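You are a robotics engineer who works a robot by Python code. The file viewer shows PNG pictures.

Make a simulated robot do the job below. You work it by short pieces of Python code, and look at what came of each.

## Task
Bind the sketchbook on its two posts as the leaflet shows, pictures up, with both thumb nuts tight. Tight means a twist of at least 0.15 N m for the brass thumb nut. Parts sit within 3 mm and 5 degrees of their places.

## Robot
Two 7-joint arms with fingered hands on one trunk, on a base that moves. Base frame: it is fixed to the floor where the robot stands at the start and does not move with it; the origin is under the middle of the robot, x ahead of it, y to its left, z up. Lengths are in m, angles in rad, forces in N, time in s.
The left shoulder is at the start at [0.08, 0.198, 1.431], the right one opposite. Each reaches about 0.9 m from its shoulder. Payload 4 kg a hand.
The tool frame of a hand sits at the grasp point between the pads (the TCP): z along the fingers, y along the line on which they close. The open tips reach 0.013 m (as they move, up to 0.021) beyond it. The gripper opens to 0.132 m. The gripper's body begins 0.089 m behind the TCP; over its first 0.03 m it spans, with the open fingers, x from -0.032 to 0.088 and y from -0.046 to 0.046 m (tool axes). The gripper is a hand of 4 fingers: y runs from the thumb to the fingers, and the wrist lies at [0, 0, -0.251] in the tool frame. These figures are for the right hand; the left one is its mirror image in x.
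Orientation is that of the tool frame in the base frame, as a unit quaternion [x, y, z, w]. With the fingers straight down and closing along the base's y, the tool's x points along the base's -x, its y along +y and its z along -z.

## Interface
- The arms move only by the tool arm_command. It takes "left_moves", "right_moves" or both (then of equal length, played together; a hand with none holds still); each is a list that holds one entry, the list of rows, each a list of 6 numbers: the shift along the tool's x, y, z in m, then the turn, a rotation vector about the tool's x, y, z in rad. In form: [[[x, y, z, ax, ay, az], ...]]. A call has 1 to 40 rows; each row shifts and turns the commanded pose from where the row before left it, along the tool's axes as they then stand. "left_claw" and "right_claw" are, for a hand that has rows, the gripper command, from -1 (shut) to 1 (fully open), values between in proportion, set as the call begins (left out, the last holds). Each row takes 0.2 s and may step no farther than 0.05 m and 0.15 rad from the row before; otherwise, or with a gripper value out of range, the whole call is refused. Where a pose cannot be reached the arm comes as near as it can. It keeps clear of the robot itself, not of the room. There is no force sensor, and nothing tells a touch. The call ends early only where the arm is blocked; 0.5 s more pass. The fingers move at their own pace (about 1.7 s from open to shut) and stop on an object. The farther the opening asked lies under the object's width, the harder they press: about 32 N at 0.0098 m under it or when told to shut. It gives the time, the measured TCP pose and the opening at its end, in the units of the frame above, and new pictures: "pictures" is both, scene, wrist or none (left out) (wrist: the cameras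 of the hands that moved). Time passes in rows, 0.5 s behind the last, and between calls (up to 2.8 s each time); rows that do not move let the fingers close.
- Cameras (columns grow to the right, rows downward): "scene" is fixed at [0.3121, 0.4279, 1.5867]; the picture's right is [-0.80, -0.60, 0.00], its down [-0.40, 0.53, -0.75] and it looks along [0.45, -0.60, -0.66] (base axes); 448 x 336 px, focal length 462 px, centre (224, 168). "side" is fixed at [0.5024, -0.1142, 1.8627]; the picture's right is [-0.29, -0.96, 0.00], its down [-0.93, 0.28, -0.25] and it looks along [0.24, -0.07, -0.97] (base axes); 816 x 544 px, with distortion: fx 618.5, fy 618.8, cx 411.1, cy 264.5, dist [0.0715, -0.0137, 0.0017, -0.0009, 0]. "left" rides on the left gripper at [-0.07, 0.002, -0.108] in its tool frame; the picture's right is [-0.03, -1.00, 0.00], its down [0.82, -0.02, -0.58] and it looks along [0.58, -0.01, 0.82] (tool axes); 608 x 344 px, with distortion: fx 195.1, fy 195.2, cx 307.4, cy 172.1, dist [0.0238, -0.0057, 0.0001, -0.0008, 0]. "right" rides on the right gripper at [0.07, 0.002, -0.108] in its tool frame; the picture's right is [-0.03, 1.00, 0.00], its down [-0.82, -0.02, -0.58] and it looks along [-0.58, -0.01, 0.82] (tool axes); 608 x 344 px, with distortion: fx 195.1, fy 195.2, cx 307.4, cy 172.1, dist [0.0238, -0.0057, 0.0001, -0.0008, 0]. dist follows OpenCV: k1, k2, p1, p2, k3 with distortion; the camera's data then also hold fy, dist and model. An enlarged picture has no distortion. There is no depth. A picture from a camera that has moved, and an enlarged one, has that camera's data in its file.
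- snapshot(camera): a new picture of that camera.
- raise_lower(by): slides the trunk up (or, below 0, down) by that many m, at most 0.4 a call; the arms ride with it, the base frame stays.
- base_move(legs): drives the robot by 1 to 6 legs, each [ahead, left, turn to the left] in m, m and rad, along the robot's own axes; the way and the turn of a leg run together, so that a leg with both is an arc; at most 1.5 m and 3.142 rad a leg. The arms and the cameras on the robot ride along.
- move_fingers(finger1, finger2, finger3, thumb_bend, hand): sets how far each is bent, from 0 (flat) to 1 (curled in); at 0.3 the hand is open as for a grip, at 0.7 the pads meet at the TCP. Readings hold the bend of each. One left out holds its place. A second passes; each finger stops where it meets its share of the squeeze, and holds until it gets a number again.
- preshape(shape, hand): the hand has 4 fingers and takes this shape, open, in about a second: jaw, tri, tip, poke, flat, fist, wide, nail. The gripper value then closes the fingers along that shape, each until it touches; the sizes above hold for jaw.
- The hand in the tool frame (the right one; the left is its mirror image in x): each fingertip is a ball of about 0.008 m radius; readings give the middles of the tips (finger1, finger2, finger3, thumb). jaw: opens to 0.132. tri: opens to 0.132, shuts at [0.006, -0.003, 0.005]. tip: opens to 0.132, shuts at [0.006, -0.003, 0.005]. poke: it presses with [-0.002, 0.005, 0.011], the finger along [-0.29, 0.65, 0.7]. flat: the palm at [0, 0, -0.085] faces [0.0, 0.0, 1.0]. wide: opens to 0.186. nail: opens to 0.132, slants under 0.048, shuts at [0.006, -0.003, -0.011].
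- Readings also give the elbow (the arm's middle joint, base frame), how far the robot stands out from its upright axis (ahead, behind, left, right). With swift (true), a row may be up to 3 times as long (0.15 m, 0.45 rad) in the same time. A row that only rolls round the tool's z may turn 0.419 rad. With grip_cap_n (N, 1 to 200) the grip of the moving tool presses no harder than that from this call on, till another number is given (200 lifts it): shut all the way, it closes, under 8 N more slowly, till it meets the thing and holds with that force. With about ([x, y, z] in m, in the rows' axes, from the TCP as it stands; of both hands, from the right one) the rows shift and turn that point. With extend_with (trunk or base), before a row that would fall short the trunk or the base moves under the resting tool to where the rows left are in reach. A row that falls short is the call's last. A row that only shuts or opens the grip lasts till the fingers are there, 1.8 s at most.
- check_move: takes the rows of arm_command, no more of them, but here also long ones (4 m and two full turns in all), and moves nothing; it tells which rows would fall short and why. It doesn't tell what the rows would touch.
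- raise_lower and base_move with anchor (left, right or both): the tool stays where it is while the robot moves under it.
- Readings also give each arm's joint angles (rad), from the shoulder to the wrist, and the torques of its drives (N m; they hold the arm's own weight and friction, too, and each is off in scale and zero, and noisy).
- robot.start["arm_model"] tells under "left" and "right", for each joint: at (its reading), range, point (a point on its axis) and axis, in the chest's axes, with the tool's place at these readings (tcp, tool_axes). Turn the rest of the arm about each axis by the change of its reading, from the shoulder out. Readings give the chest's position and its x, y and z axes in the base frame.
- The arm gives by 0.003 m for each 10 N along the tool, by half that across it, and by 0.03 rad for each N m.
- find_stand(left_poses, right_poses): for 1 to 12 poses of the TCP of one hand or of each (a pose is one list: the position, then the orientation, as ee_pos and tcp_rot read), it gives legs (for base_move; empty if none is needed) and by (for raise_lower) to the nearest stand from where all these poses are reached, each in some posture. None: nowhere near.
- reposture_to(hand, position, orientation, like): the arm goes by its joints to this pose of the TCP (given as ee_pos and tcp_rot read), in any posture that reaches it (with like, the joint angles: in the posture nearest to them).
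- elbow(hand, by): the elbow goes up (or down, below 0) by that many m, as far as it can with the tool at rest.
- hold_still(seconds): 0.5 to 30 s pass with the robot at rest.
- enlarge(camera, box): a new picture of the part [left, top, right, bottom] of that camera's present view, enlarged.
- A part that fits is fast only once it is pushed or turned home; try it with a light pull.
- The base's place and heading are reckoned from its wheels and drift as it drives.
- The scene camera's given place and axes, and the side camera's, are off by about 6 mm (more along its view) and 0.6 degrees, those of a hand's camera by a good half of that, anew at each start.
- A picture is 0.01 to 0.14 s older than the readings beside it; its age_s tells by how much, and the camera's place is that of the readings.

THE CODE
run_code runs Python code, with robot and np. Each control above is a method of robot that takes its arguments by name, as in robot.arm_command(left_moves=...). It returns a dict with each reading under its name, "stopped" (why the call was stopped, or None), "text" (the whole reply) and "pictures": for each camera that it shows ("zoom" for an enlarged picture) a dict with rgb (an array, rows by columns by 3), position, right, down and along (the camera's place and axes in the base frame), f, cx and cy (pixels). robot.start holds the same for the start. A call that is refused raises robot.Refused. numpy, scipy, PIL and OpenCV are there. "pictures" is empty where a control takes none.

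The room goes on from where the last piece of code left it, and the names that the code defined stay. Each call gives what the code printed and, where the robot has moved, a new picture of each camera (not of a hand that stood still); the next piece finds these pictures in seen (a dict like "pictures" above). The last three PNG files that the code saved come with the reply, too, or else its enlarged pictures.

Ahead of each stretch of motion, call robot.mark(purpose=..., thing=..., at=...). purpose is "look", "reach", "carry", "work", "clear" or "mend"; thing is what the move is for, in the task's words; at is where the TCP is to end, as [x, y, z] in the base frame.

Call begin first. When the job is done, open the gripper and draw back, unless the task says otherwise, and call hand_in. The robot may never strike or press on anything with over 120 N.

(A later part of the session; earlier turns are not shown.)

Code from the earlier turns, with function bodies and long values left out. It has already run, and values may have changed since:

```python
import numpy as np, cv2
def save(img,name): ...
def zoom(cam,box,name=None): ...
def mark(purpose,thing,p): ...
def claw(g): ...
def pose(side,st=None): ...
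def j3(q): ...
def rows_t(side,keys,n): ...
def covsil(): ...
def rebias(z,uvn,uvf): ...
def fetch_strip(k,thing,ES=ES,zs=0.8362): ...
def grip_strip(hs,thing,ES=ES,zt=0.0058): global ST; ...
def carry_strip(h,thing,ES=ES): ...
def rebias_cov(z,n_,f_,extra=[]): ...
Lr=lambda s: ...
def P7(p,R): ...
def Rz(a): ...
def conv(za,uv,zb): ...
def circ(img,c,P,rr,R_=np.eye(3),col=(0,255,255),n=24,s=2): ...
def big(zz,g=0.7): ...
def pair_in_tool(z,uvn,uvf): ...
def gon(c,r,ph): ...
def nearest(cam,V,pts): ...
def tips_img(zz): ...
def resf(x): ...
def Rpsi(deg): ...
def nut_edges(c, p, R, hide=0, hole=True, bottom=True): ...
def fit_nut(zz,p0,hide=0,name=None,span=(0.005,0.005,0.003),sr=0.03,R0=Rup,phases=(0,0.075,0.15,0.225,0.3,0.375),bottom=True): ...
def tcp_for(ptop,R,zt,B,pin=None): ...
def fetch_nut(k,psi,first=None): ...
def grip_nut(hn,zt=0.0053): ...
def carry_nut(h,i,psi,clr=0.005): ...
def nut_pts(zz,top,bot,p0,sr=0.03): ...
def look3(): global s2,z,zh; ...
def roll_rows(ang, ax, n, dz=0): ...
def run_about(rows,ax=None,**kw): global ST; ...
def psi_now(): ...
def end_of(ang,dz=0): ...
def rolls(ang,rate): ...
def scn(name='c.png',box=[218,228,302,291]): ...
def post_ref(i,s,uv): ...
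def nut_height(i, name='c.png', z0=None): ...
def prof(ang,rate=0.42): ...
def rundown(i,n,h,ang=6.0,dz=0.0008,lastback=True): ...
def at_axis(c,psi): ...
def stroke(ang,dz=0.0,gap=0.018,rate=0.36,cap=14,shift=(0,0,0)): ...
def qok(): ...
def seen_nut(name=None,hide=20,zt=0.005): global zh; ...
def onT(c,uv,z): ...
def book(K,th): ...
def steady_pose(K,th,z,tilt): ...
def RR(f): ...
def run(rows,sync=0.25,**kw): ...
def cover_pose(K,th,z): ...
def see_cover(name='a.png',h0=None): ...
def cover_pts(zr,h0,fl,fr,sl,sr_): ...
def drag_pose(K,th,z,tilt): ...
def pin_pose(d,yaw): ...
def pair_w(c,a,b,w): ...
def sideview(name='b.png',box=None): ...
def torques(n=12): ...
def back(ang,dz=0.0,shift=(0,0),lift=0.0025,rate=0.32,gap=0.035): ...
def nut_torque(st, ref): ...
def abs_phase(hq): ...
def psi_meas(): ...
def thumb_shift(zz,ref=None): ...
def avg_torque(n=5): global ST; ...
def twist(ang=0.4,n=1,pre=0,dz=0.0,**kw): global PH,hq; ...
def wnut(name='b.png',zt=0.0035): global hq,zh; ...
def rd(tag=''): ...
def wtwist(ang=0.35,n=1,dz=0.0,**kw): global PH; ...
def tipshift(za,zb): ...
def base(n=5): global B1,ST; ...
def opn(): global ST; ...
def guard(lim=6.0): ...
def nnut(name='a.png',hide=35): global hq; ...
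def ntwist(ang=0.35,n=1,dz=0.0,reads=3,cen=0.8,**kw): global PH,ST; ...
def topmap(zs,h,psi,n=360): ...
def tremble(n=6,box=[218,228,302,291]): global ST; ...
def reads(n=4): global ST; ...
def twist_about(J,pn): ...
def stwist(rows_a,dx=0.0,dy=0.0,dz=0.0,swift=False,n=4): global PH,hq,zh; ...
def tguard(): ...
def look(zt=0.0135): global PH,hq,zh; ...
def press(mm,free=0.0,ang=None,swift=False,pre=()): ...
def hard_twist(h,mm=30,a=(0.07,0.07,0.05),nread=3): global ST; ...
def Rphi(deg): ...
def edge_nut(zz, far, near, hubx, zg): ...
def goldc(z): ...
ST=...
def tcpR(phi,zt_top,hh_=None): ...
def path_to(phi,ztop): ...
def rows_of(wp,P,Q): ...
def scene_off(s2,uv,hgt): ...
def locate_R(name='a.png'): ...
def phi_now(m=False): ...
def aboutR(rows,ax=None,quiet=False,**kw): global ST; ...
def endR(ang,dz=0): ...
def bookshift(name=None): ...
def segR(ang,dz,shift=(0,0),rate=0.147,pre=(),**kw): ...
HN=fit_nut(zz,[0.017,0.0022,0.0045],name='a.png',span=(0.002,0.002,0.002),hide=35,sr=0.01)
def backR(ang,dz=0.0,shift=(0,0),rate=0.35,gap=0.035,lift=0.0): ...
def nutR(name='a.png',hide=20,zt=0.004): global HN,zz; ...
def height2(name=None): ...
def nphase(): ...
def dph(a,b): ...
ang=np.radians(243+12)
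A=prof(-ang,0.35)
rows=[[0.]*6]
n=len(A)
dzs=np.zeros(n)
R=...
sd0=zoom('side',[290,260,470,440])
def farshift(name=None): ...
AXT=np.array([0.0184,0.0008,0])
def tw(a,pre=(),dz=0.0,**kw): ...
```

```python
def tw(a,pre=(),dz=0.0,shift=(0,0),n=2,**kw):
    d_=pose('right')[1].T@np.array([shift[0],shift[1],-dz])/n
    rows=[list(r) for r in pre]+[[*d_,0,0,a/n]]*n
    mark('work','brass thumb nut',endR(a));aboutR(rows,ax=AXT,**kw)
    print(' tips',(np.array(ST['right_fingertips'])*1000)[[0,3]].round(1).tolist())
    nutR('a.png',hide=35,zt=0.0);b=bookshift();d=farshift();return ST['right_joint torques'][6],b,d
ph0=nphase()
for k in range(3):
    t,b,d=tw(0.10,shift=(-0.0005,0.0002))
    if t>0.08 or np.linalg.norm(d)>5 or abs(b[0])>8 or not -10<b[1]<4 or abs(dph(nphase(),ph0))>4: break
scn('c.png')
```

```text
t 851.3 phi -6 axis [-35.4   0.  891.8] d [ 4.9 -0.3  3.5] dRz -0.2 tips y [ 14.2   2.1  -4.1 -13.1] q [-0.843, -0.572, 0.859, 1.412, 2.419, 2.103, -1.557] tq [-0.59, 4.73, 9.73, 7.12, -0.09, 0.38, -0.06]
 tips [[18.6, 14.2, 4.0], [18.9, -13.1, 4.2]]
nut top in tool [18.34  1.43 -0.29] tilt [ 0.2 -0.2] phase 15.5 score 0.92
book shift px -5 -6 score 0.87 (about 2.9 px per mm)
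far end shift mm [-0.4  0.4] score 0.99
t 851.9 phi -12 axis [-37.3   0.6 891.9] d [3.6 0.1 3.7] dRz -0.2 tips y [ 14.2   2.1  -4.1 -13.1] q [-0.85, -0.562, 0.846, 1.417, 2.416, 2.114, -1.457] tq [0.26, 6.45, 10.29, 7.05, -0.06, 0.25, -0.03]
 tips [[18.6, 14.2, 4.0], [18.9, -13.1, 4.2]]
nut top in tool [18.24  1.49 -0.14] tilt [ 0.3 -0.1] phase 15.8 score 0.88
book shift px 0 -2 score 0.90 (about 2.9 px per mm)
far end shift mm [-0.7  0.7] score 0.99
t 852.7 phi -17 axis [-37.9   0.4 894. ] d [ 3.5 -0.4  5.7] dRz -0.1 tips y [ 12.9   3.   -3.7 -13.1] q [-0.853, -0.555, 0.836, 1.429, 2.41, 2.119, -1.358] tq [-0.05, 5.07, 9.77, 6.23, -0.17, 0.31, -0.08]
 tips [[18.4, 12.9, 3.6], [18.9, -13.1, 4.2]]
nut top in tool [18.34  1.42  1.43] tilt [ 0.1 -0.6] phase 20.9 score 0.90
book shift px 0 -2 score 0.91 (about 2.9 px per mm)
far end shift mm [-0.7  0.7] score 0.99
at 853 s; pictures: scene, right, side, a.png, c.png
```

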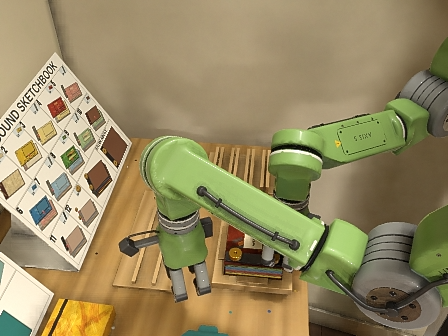

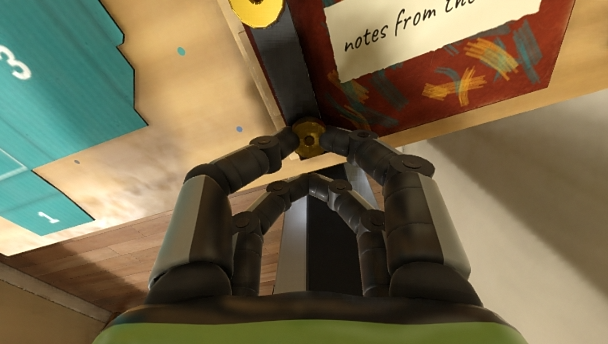

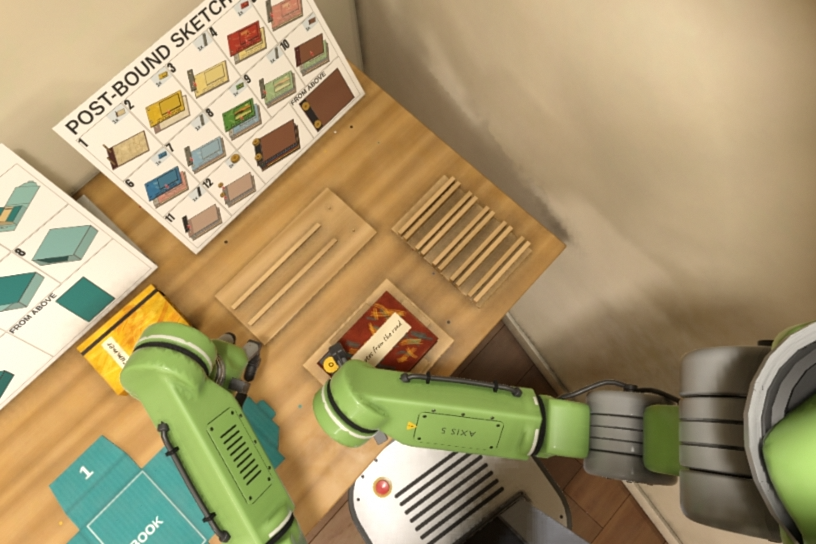

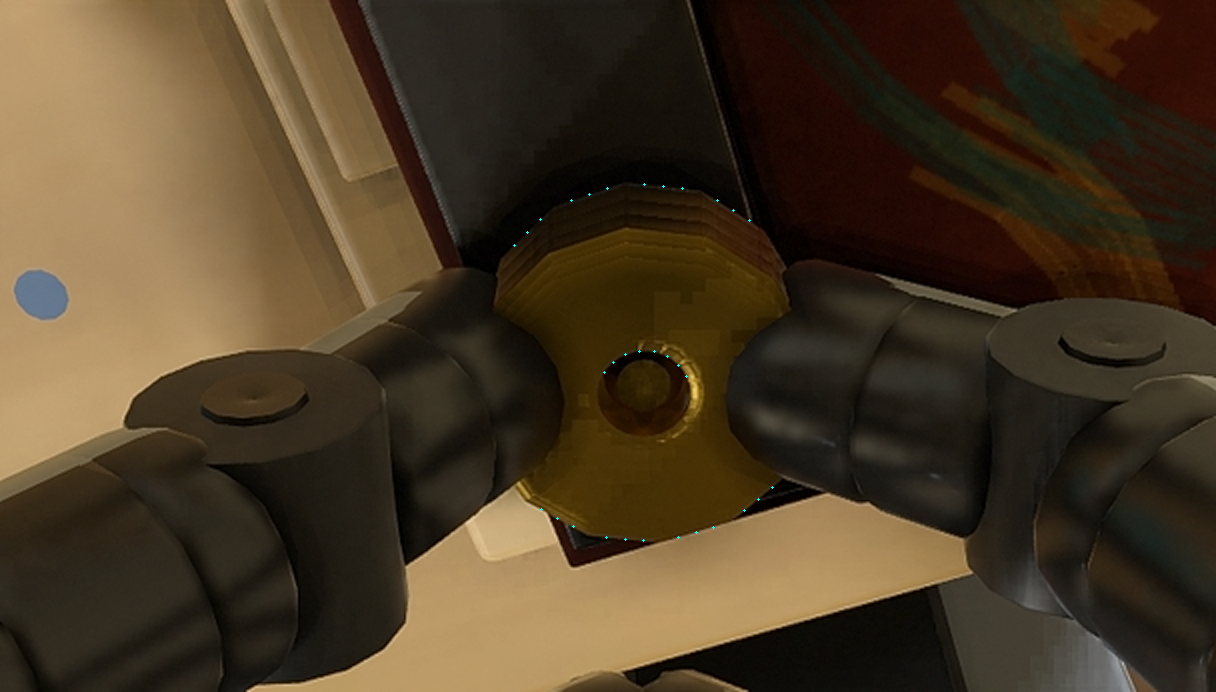

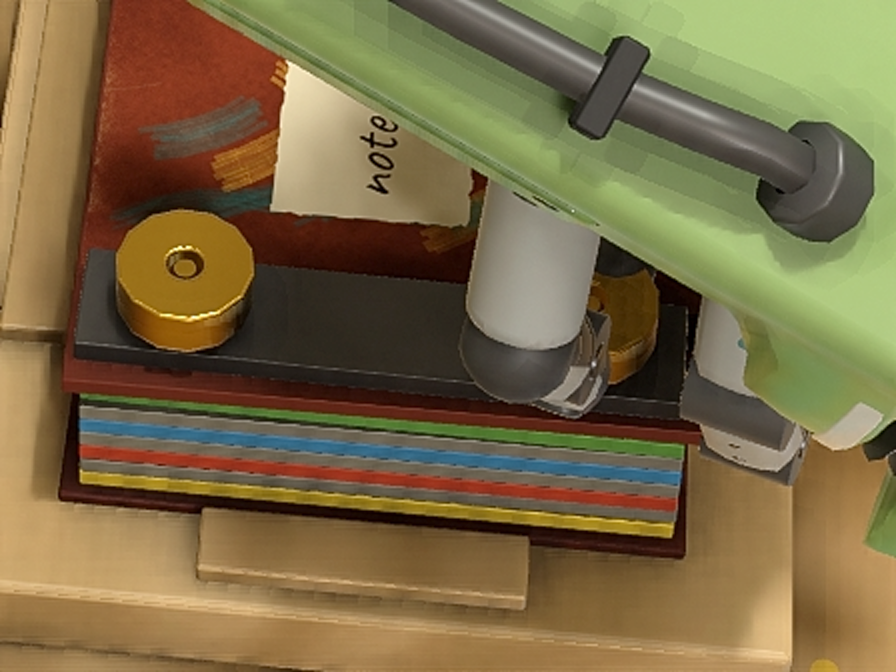

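```python
ph0=nphase()
for k in range(4):
    t,b,d=tw(0.20,dz=0.0003 if k==0 else 0.00005)
    if t>0.05 or np.linalg.norm(d)>5 or abs(b[0])>8 or not -10<b[1]<4 or abs(dph(nphase(),ph0))>4: break
    ph0=nphase()
scn('c.png')
```

```text
t 853.5 phi -29 axis [-38.7   0.3 893.7] d [ 2.7 -0.3  5.7] dRz -0.5 tips y [ 12.9   3.   -3.7 -13.3] q [-0.86, -0.529, 0.81, 1.436, 2.403, 2.131, -1.152] tq [-0.55, 5.96, 8.86, 5.88, 0.15, 0.09, -0.12]
 tips [[18.4, 12.9, 3.6], [17.9, -13.3, 2.4]]
nut top in tool [18.12  1.53  1.73] tilt [ 0.1 -0.6] phase 20.1 score 0.90
book shift px 0 -2 score 0.91 (about 2.9 px per mm)
far end shift mm [-0.7  0.7] score 0.99
t 854.3 phi -40 axis [-37.9   0.8 893.4] d [3.5 0.1 5.3] dRz -0.2 tips y [ 12.9   3.   -3.7 -13.5] q [-0.867, -0.508, 0.784, 1.447, 2.395, 2.138, -0.955] tq [-0.51, 4.6, 8.78, 5.77, -0.02, 0.34, -0.07]
 tips [[18.4, 12.9, 3.6], [19.1, -13.5, 3.4]]
nut top in tool [18.69  1.45  1.11] tilt [ 0.2 -1.1] phase 22.1 score 0.92
book shift px 1 -2 score 0.90 (about 2.9 px per mm)
far end shift mm [-0.4  0.4] score 0.98
t 855.2 phi -52 axis [-38.6  -0.9 894.6] d [ 2.8 -1.7  6.7] dRz -0.1 tips y [ 12.9  -2.4  -5.8 -13.5] q [-0.866, -0.483, 0.756, 1.457, 2.395, 2.145, -0.759] tq [0.3, 4.57, 8.57, 5.36, 0.14, 0.25, -0.13]
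 tips [[18.4, 12.9, 3.6], [19.1, -13.5, 3.4]]
nut top in tool [18.53  1.49  1.45] tilt [-0.2 -0.7] phase 22.7 score 0.69
book shift px 1 -3 score 0.91 (about 2.9 px per mm)
far end shift mm [-0.4  0. ] score 0.98
t 856.3 phi -63 axis [-37.7   0.2 894.2] d [ 3.6 -0.6  6.2] dRz -0.0 tips y [ 12.9  -2.4  -7.4 -13.5] q [-0.866, -0.457, 0.733, 1.461, 2.381, 2.157, -0.571] tq [-0.53, 4.08, 8.24, 5.0, 0.16, 0.33, -0.08]
 tips [[18.4, 12.9, 3.6], [19.1, -13.5, 3.4]]
nut top in tool [17.75  1.4   3.12] tilt [-0.2 -0.1] phase 22.3 score 0.81
book shift px -1 -4 score 0.92 (about 2.9 px per mm)
far end shift mm [-0.4 -0.7] score 0.97
at 856 s; pictures: scene, right, side, a.png, c.png
```

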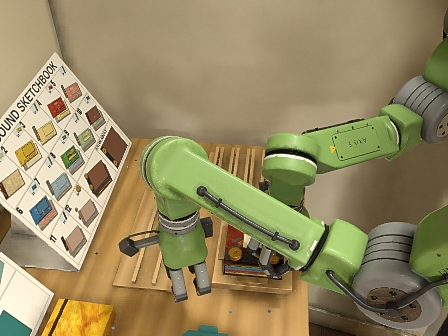

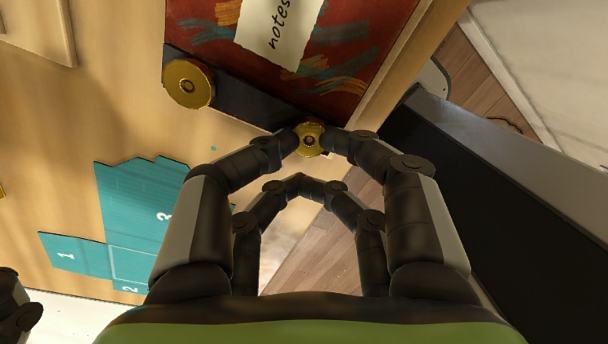

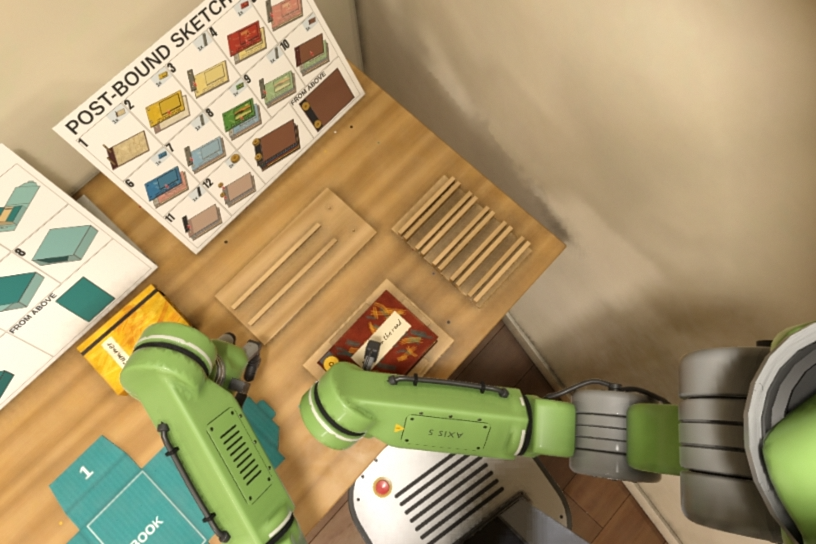

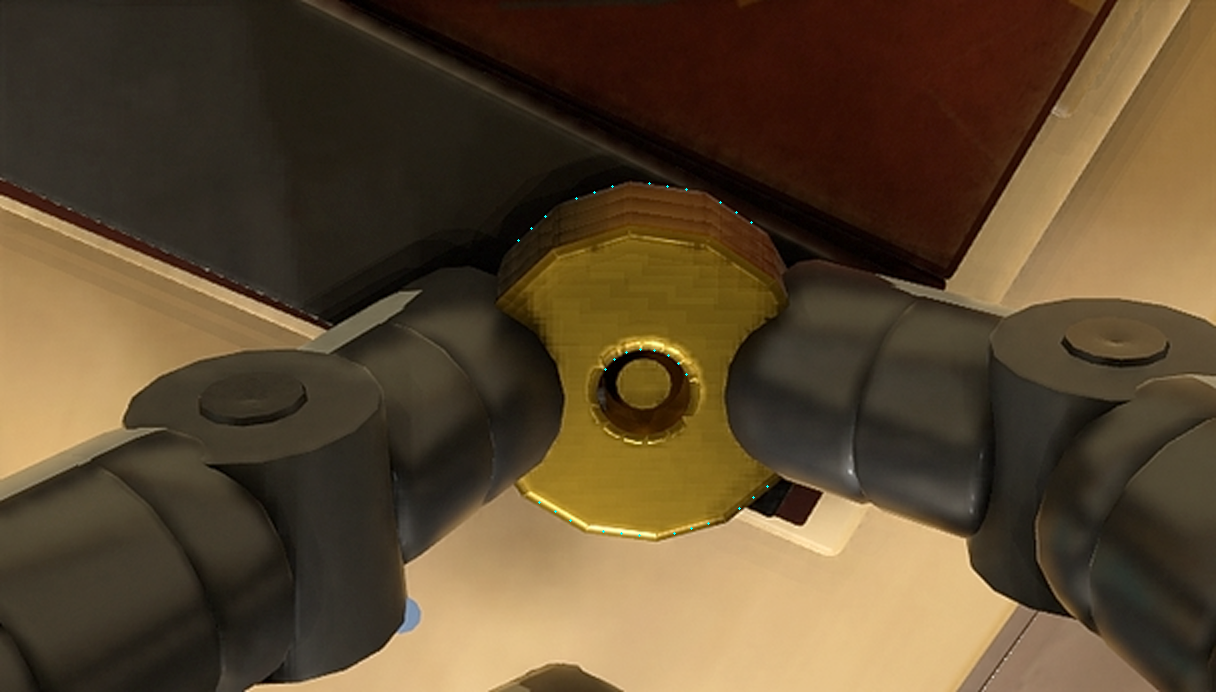

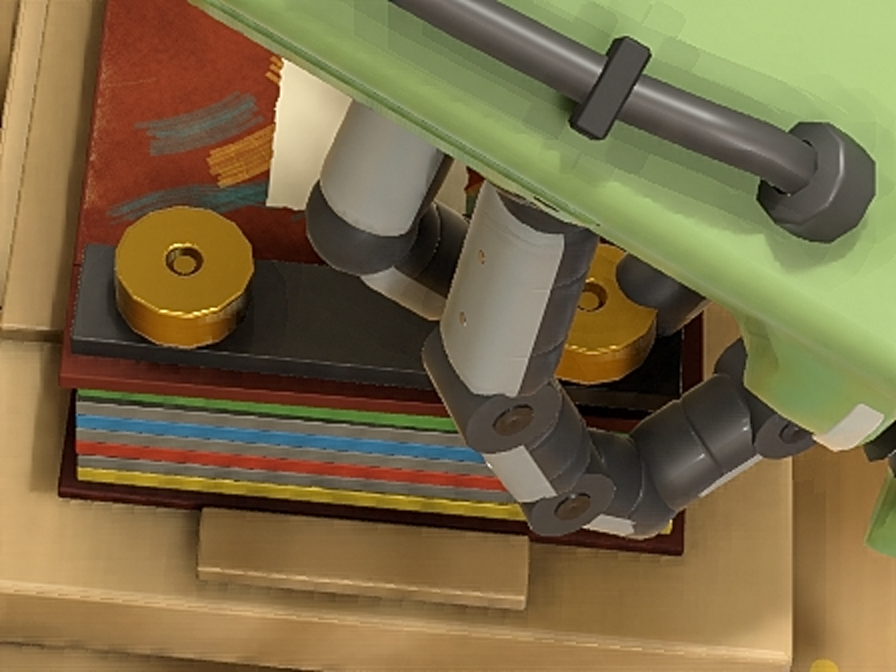

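```python
nutR('a.png',hide=50,zt=0.002)
height2('b.png')
s=zoom('scene',[226,240,282,272]);save(big(s,1.0),'c.png')
print(np.array(ST['right_fingertips'])*1000,ST['right_bend'])
```

```text
nut top in tool [17.72  1.4   3.2 ] tilt [-0.2 -0.1] phase 22.4 score 0.89
nut 2 top over post tip 0.55 mm [-0.   0.8] phase vs nut 1 5.3
[[ 18.4  12.9   3.6]
 [-18.   -2.4  -0.5]
 [-17.9  -7.4   5.2]
 [ 19.1 -13.5   3.4]] [0.68, 0.75, 0.7, 0.65]
at 856 s; pictures: a.png, b.png, c.png
```

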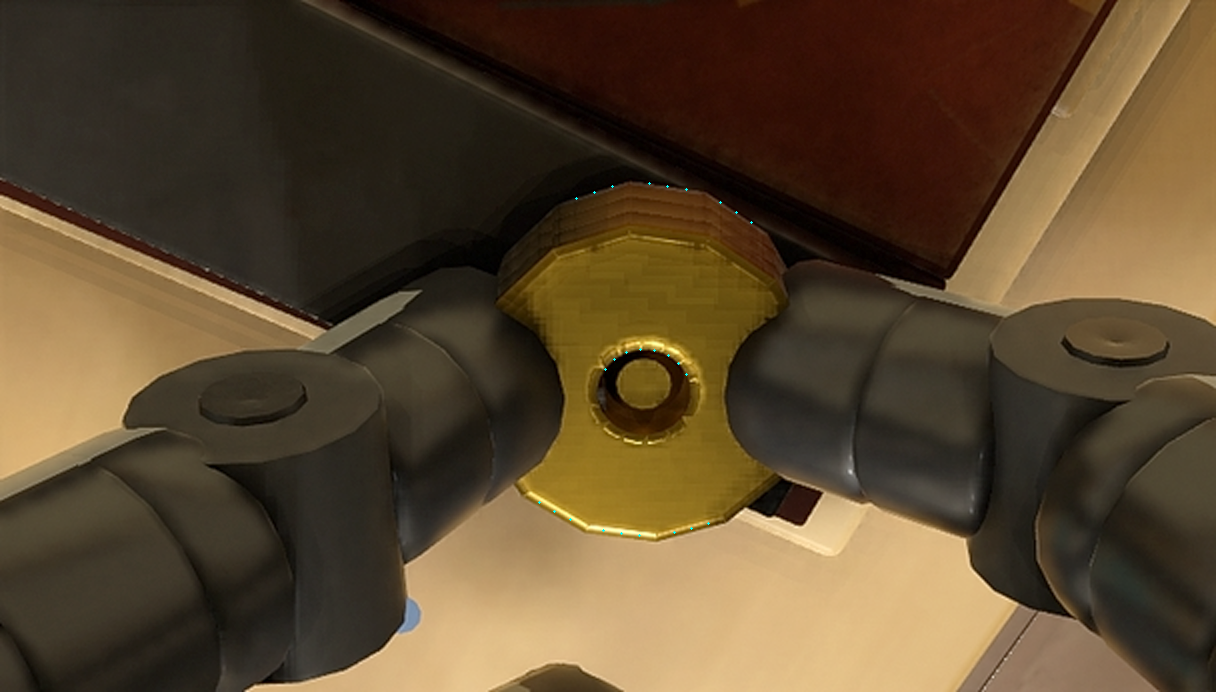

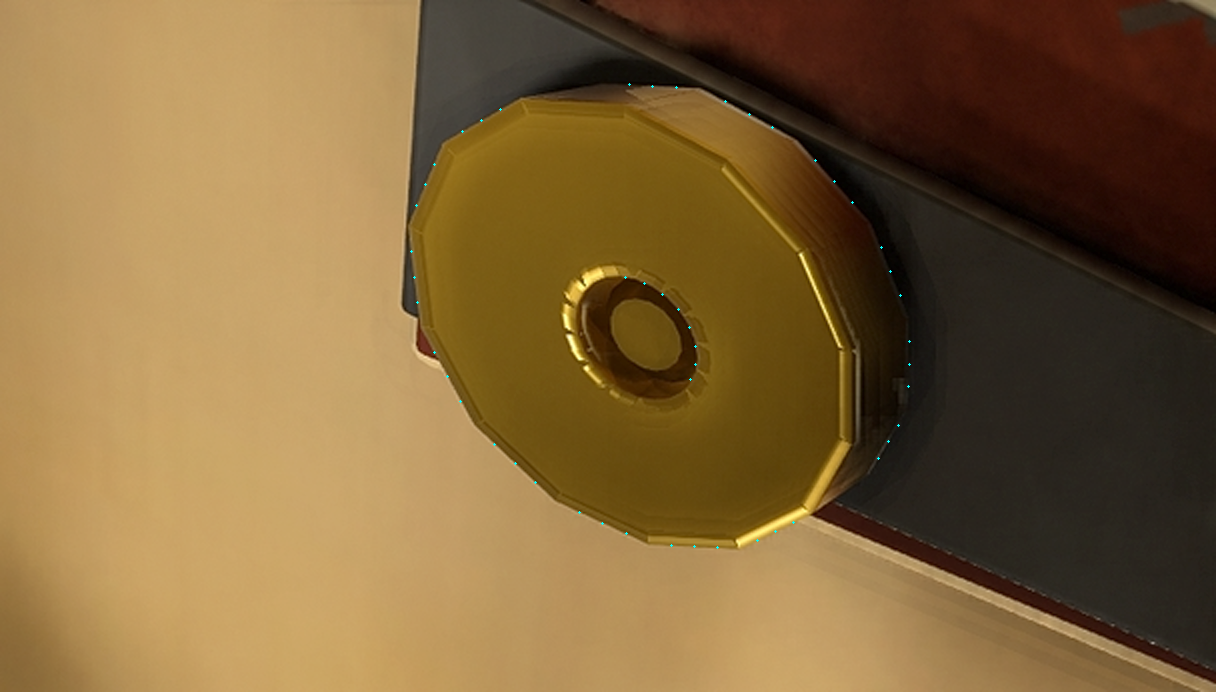

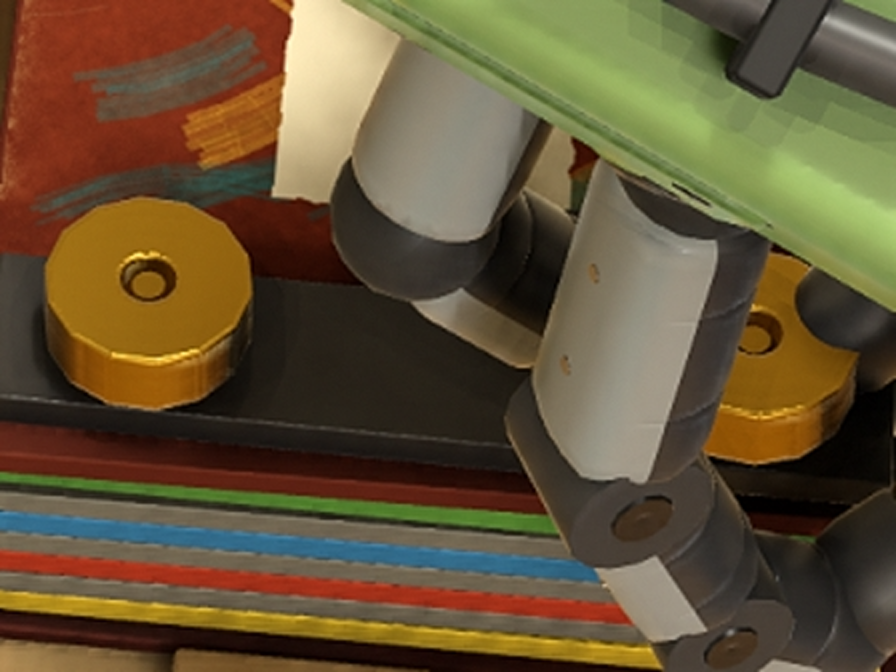

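```python
def tw(a,pre=(),dz=0.0,shift=(0,0),n=2,hide=45,**kw):
    d_=pose('right')[1].T@np.array([shift[0],shift[1],-dz])/n
    rows=[list(r) for r in pre]+[[*d_,0,0,a/n]]*n
    mark('work','brass thumb nut',endR(a));aboutR(rows,ax=AXT,**kw)
    print(' tips',(np.array(ST['right_fingertips'])*1000)[[0,3]].round(1).tolist())
    nutR('a.png',hide=hide,zt=0.001);b=bookshift();d=farshift();return ST['right_joint torques'][6],b,d
ph0=nphase()
for k in range(4):
    t,b,d=tw(0.28,dz=0.00005)
    if t>0.05 or np.linalg.norm(d)>5 or abs(b[0])>8 or not -10<b[1]<4 or abs(dph(nphase(),ph0))>4: break
    ph0=nphase()
scn('c.png')
```

```text
t 857.3 phi -79 axis [-39.    0.2 894.8] d [ 2.4 -0.6  6.9] dRz -0.2 tips y [ 12.9   2.7  -5.9 -14. ] q [-0.86, -0.421, 0.702, 1.464, 2.37, 2.183, -0.307] tq [0.31, 5.11, 7.86, 4.96, 0.18, 0.29, -0.06]
 tips [[18.4, 12.9, 3.6], [19.2, -14.0, 3.6]]
nut top in tool [18.68  0.78  2.1 ] tilt [-0.1 -1.3] phase 21.8 score 0.93
book shift px 0 -4 score 0.94 (about 2.9 px per mm)
far end shift mm [-0.4 -1.1] score 0.96
t 858.3 phi -95 axis [-38.5   0.4 892.2] d [ 3.  -0.4  4.3] dRz -0.4 tips y [ 11.1  -0.8  -5.9 -14. ] q [-0.852, -0.389, 0.665, 1.477, 2.368, 2.187, -0.038] tq [-0.51, 5.66, 7.86, 4.85, 0.2, 0.28, -0.06]
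 tips [[18.2, 11.1, 2.1], [19.2, -14.0, 3.6]]
nut top in tool [18.42  0.54  1.54] tilt [-0.6 -1.2] phase 23.1 score 0.94
book shift px 1 -2 score 0.97 (about 2.9 px per mm)
far end shift mm [-0.7 -0.7] score 0.97
t 859.7 phi -111 axis [-38.4  -1.  894. ] d [ 3.1 -1.8  6.3] dRz -0.4 tips y [ 12.9  -0.8  -5.9 -12.9] q [-0.831, -0.363, 0.634, 1.491, 2.363, 2.204, 0.215] tq [0.31, 6.4, 8.43, 5.36, 0.01, 0.15, -0.07]
 tips [[18.3, 12.9, 2.9], [18.5, -12.9, 4.2]]
nut top in tool [17.58  0.72  2.36] tilt [-0.  -0.5] phase 21.5 score 0.94
book shift px 0 -4 score 0.98 (about 2.9 px per mm)
far end shift mm [-0.4 -0.7] score 0.99
t 860.6 phi -127 axis [-38.7  -0.3 892.8] d [ 2.7 -1.2  5. ] dRz -0.4 tips y [ 11.7  -0.8  -5.9 -12.9] q [-0.819, -0.342, 0.597, 1.508, 2.356, 2.208, 0.482] tq [0.04, 5.8, 8.7, 5.91, 0.03, 0.27, -0.06]
 tips [[18.2, 11.7, 2.3], [18.5, -12.9, 4.2]]
nut top in tool [17.16  0.66  1.2 ] tilt [-0.1 -0.6] phase 21.2 score 0.94
book shift px -1 -5 score 0.98 (about 2.9 px per mm)
far end shift mm [ 0.  -1.1] score 0.99
at 861 s; pictures: scene, right, side, a.png, c.png
```

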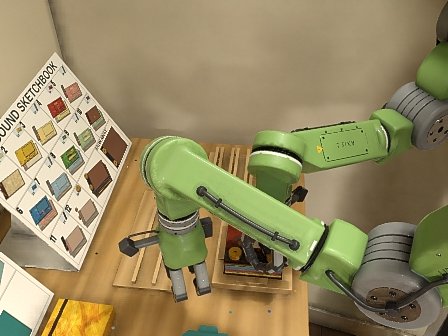

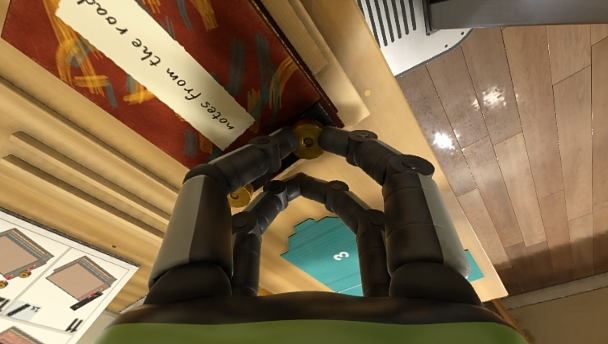

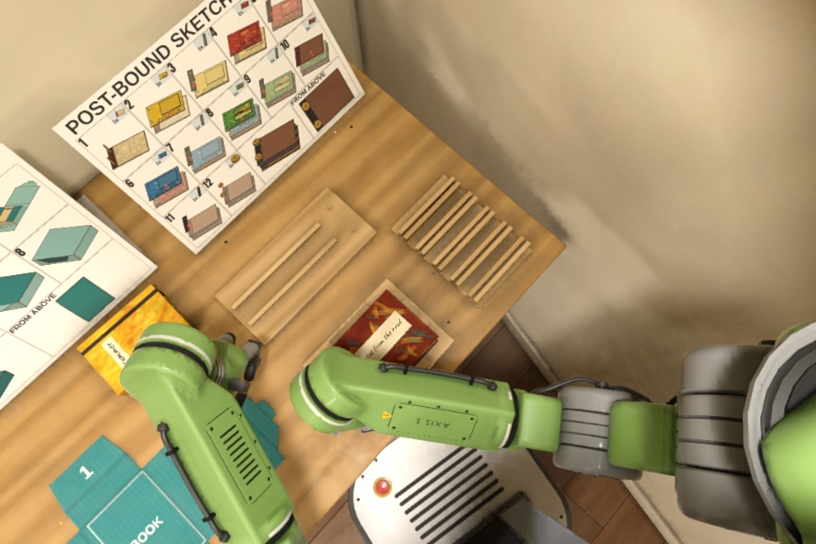

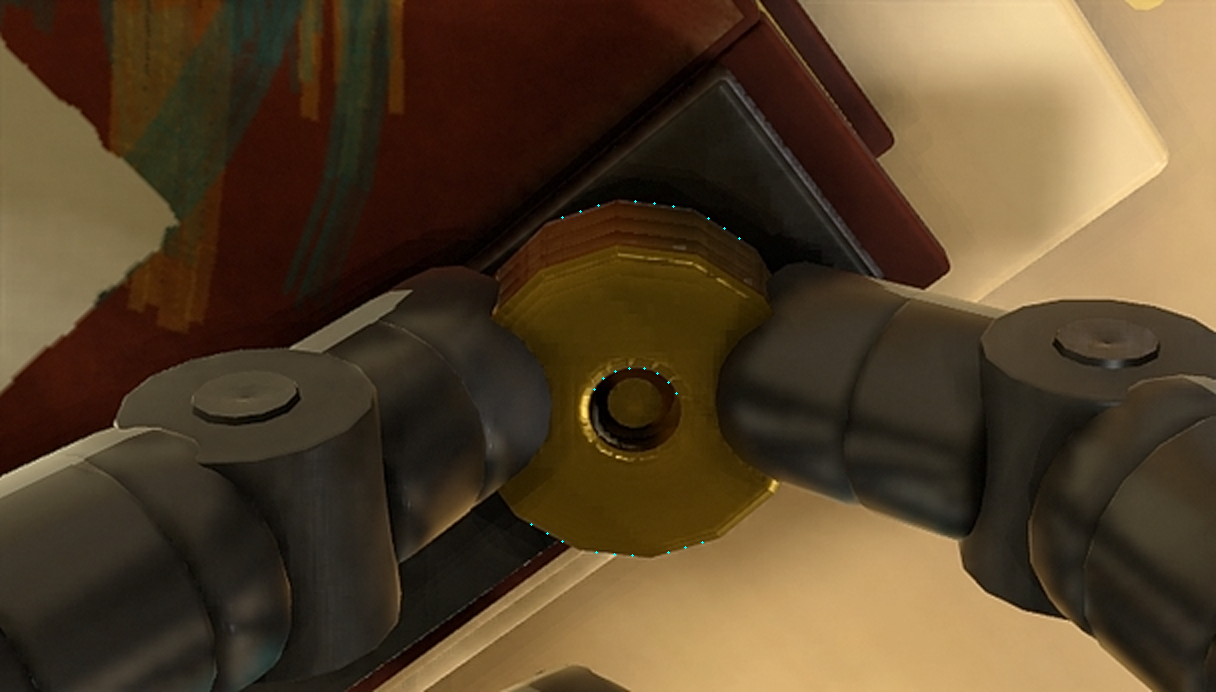

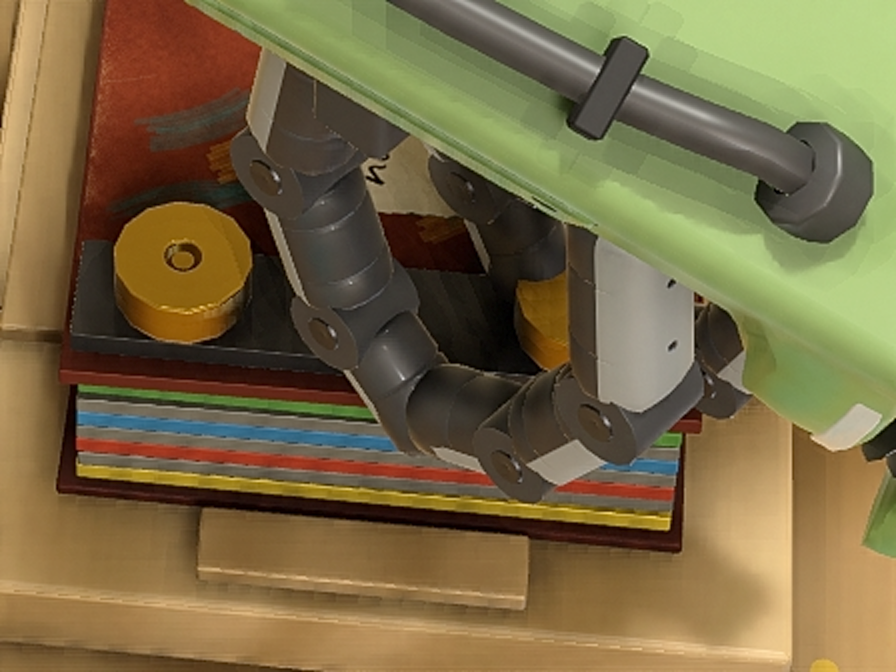

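```python
ang=np.radians(60-phi_now());A=prof(-ang,0.35);R=pose('right')[1];rows=[[0,0,-0.0015,0,0,0],[0.]*6]
n=len(A)
for k,a in enumerate(A):
    d_=R.T@np.array([-0.0003/n,-0.0008/n,-0.0003/n]);rows.append([*d_,0,0,a]);R=R@Rz(a)
mark('work','brass thumb nut',endR(-ang,-0.0012))
rows[0],rows[1]=rows[1],rows[0]
aboutR(rows,swift=True,right_claw=claw(0.035))
nutR('a.png',zt=0.003);height2('b.png');bookshift()
s=zoom('scene',[226,236,294,276]);save(big(s,1.3),'c.png')
```

```text
t 864.2 phi 60 axis [-40.   -2.3 895.4] d [ 1.4 -3.1  6.7] dRz -0.5 tips y [ 26.   25.  -26.2 -25.2] q [-0.785, -0.679, 1.028, 1.302, 2.454, 2.037, -2.724] tq [-0.69, 5.93, 11.25, 7.09, 0.25, 0.11, -0.17]
nut top in tool [21.23  4.33  1.51] tilt [-0.1 -0.1] phase 4.3 score 0.92
nut 2 top over post tip 1.19 mm [-0.3  0.4] phase vs nut 1 19.6
book shift px -6 -1 score 0.88 (about 2.9 px per mm)
at 865 s; pictures: scene, right, side, a.png, b.png, c.png
```

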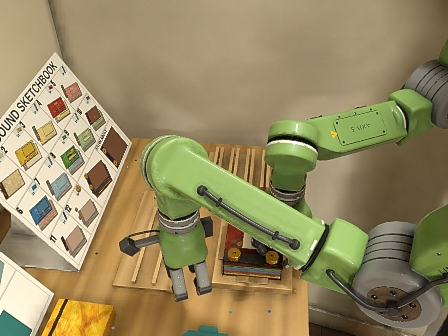

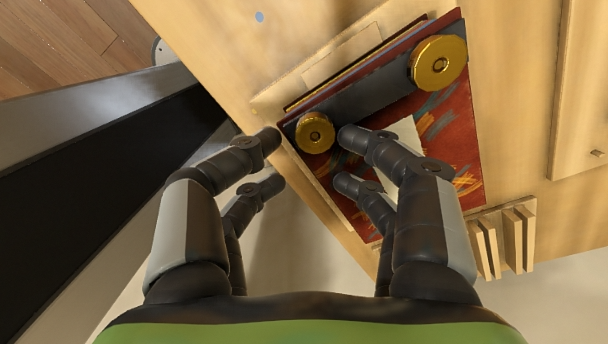

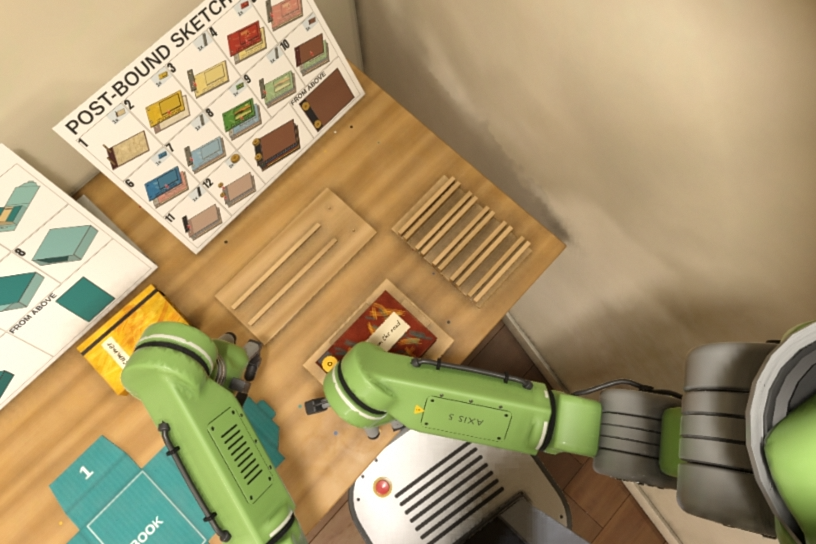

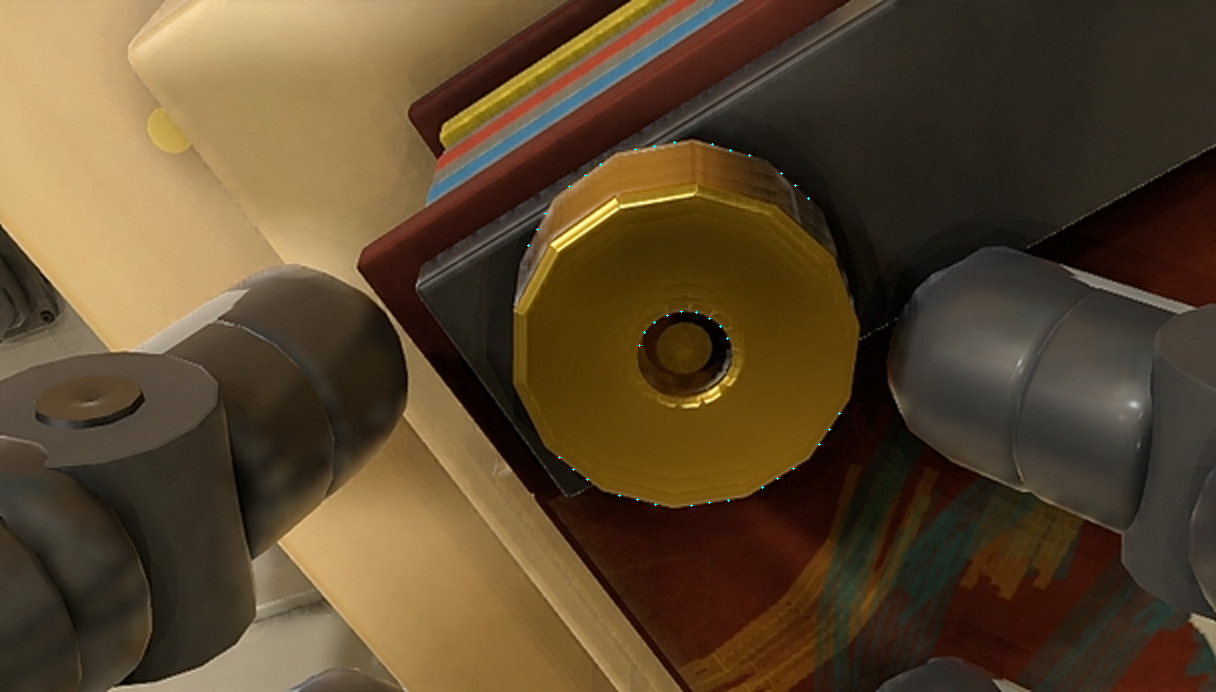

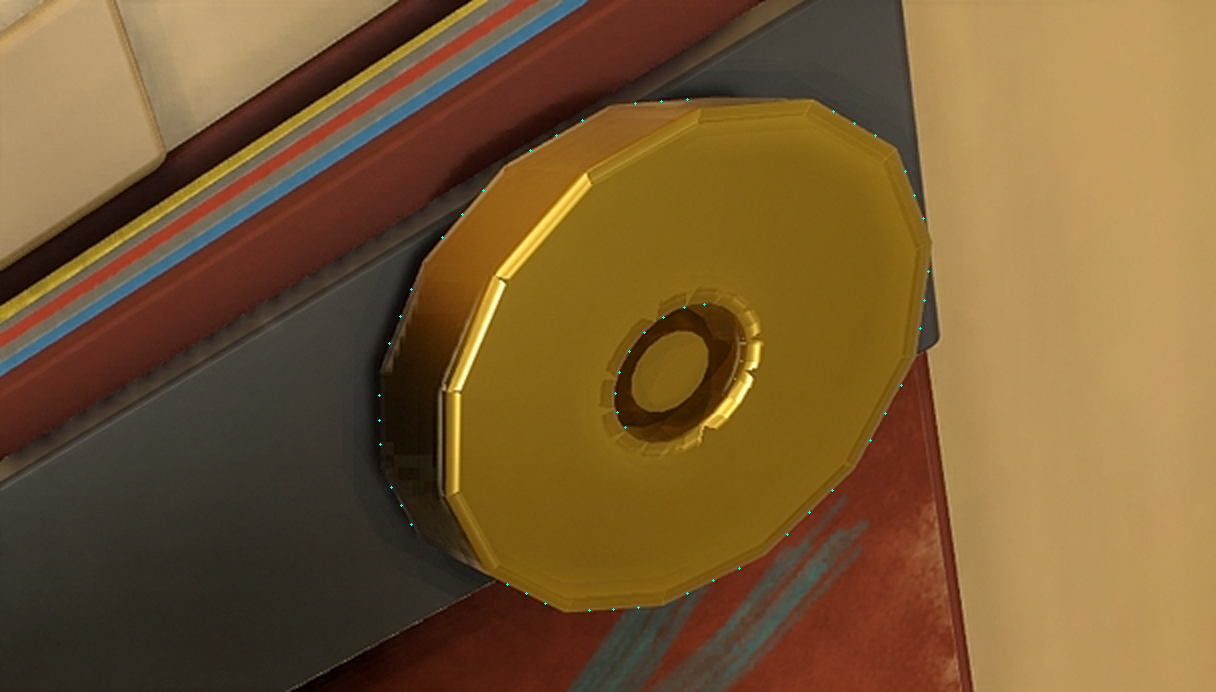

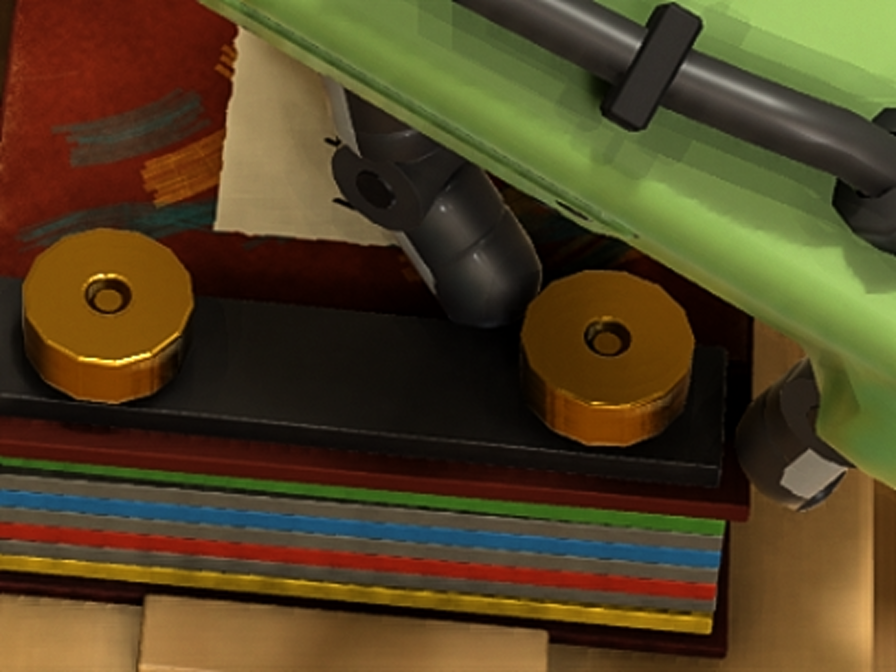

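```python
e=np.r_[HN[0][:2]-np.array([0.0181,0.0019]),0];R=pose('right')[1];sh=R@e;print(sh*1000)
A=prof(np.radians(42),0.25);rows=[];n=len(A)
w=np.array([0.6,0.4]+[0]*(n-2));dzs=np.zeros(n);dzs[0]=-0.0008;dzs[-1]=0.0012
for k,a in enumerate(A):
    d_=R.T@(sh*w[k]+[0,0,-dzs[k]]);rows.append([*d_,0,0,a]);R=R@Rz(a)
mark('reach','brass thumb nut',endR(np.radians(42),0.0004)+sh)
aboutR(rows,ax=AXT,swift=True)
nutR('a.png',zt=0.001);bookshift();farshift()
```

```text
[3.6725 1.4927 0.    ]
t 866.0 phi 18 axis [-34.2   1.1 893.4] d [ 3.5 -2.   4.9] dRz -0.7 tips y [ 26.   25.  -26.2 -25.2] q [-0.826, -0.616, 0.929, 1.368, 2.436, 2.072, -1.967] tq [0.0, 4.84, 10.45, 7.16, -0.03, 0.13, -0.17]
nut top in tool [17.28  2.87  0.7 ] tilt [ 0.3 -0.3] phase 13.3 score 0.89
book shift px -5 0 score 0.96 (about 2.9 px per mm)
far end shift mm [-1.8  0. ] score 1.00
at 866 s; pictures: scene, right, side, a.png
```

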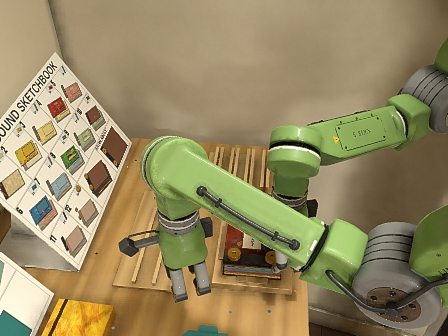

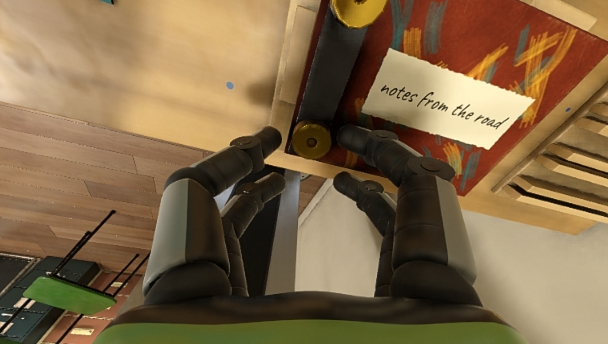

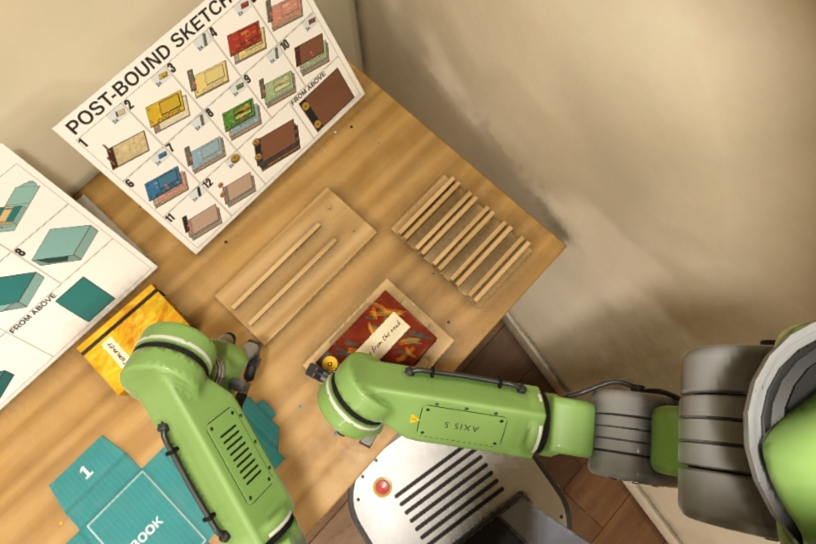

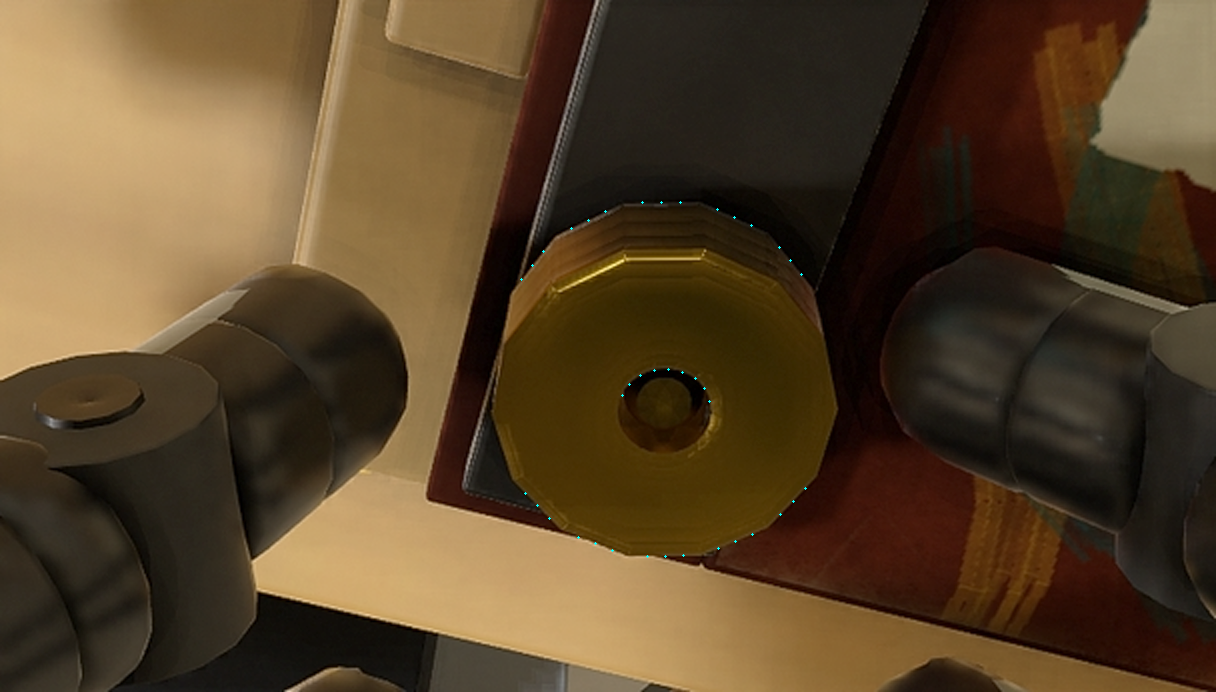

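```python
t,b,d=tw(0.14,pre=[[-0.0007,0.0006,0,0,0,0],[0.]*6,[0.]*6,[0.]*6],right_claw=-1,grip_cap_n=20,shift=(-0.0003,0))
ph0=nphase()
if t<0.05 and np.linalg.norm(d)<5:
  for k in range(4):
    t,b,d=tw(0.2,shift=(-0.0003,-0.0001),dz=-0.0002 if k>0 else 0)
    if t>0.05 or np.linalg.norm(d)>5 or abs(b[0])>8 or not -10<b[1]<4 or abs(dph(nphase(),ph0))>4: break
    ph0=nphase()
scn('c.png')
```

```text
t 868.3 phi 10 axis [-38.3   1.3 893.5] d [ 0.3 -1.1  5.1] dRz -0.4 tips y [ 19.    5.7  -5.  -16.5] q [-0.833, -0.604, 0.913, 1.377, 2.429, 2.087, -1.831] tq [0.18, 6.92, 10.74, 7.03, 0.26, 0.21, -0.12]
 tips [[17.6, 19.0, 4.7], [19.0, -16.5, 4.2]]
nut top in tool [18.64  2.63  1.02] tilt [ 0.1 -0.1] phase 5.0 score 0.91
book shift px -6 -1 score 0.92 (about 2.9 px per mm)
far end shift mm [-1.8  0. ] score 1.00
t 869.3 phi -1 axis [-36.2   0.2 892.1] d [ 2.6 -2.1  3.7] dRz -0.3 tips y [ 18.3   4.7  -4.7 -15.5] q [-0.841, -0.586, 0.887, 1.393, 2.424, 2.096, -1.63] tq [-0.18, 5.15, 10.35, 6.92, -0.04, 0.43, 0.05]
 tips [[18.0, 18.3, 4.3], [18.2, -15.5, 4.0]]
nut top in tool [18.4   2.45  0.99] tilt [ 0.1 -0.2] phase 25.3 score 0.89
book shift px -6 -5 score 0.89 (about 2.9 px per mm)
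far end shift mm [-0.4  0.7] score 0.99
at 869 s; pictures: scene, right, side, a.png, c.png
```

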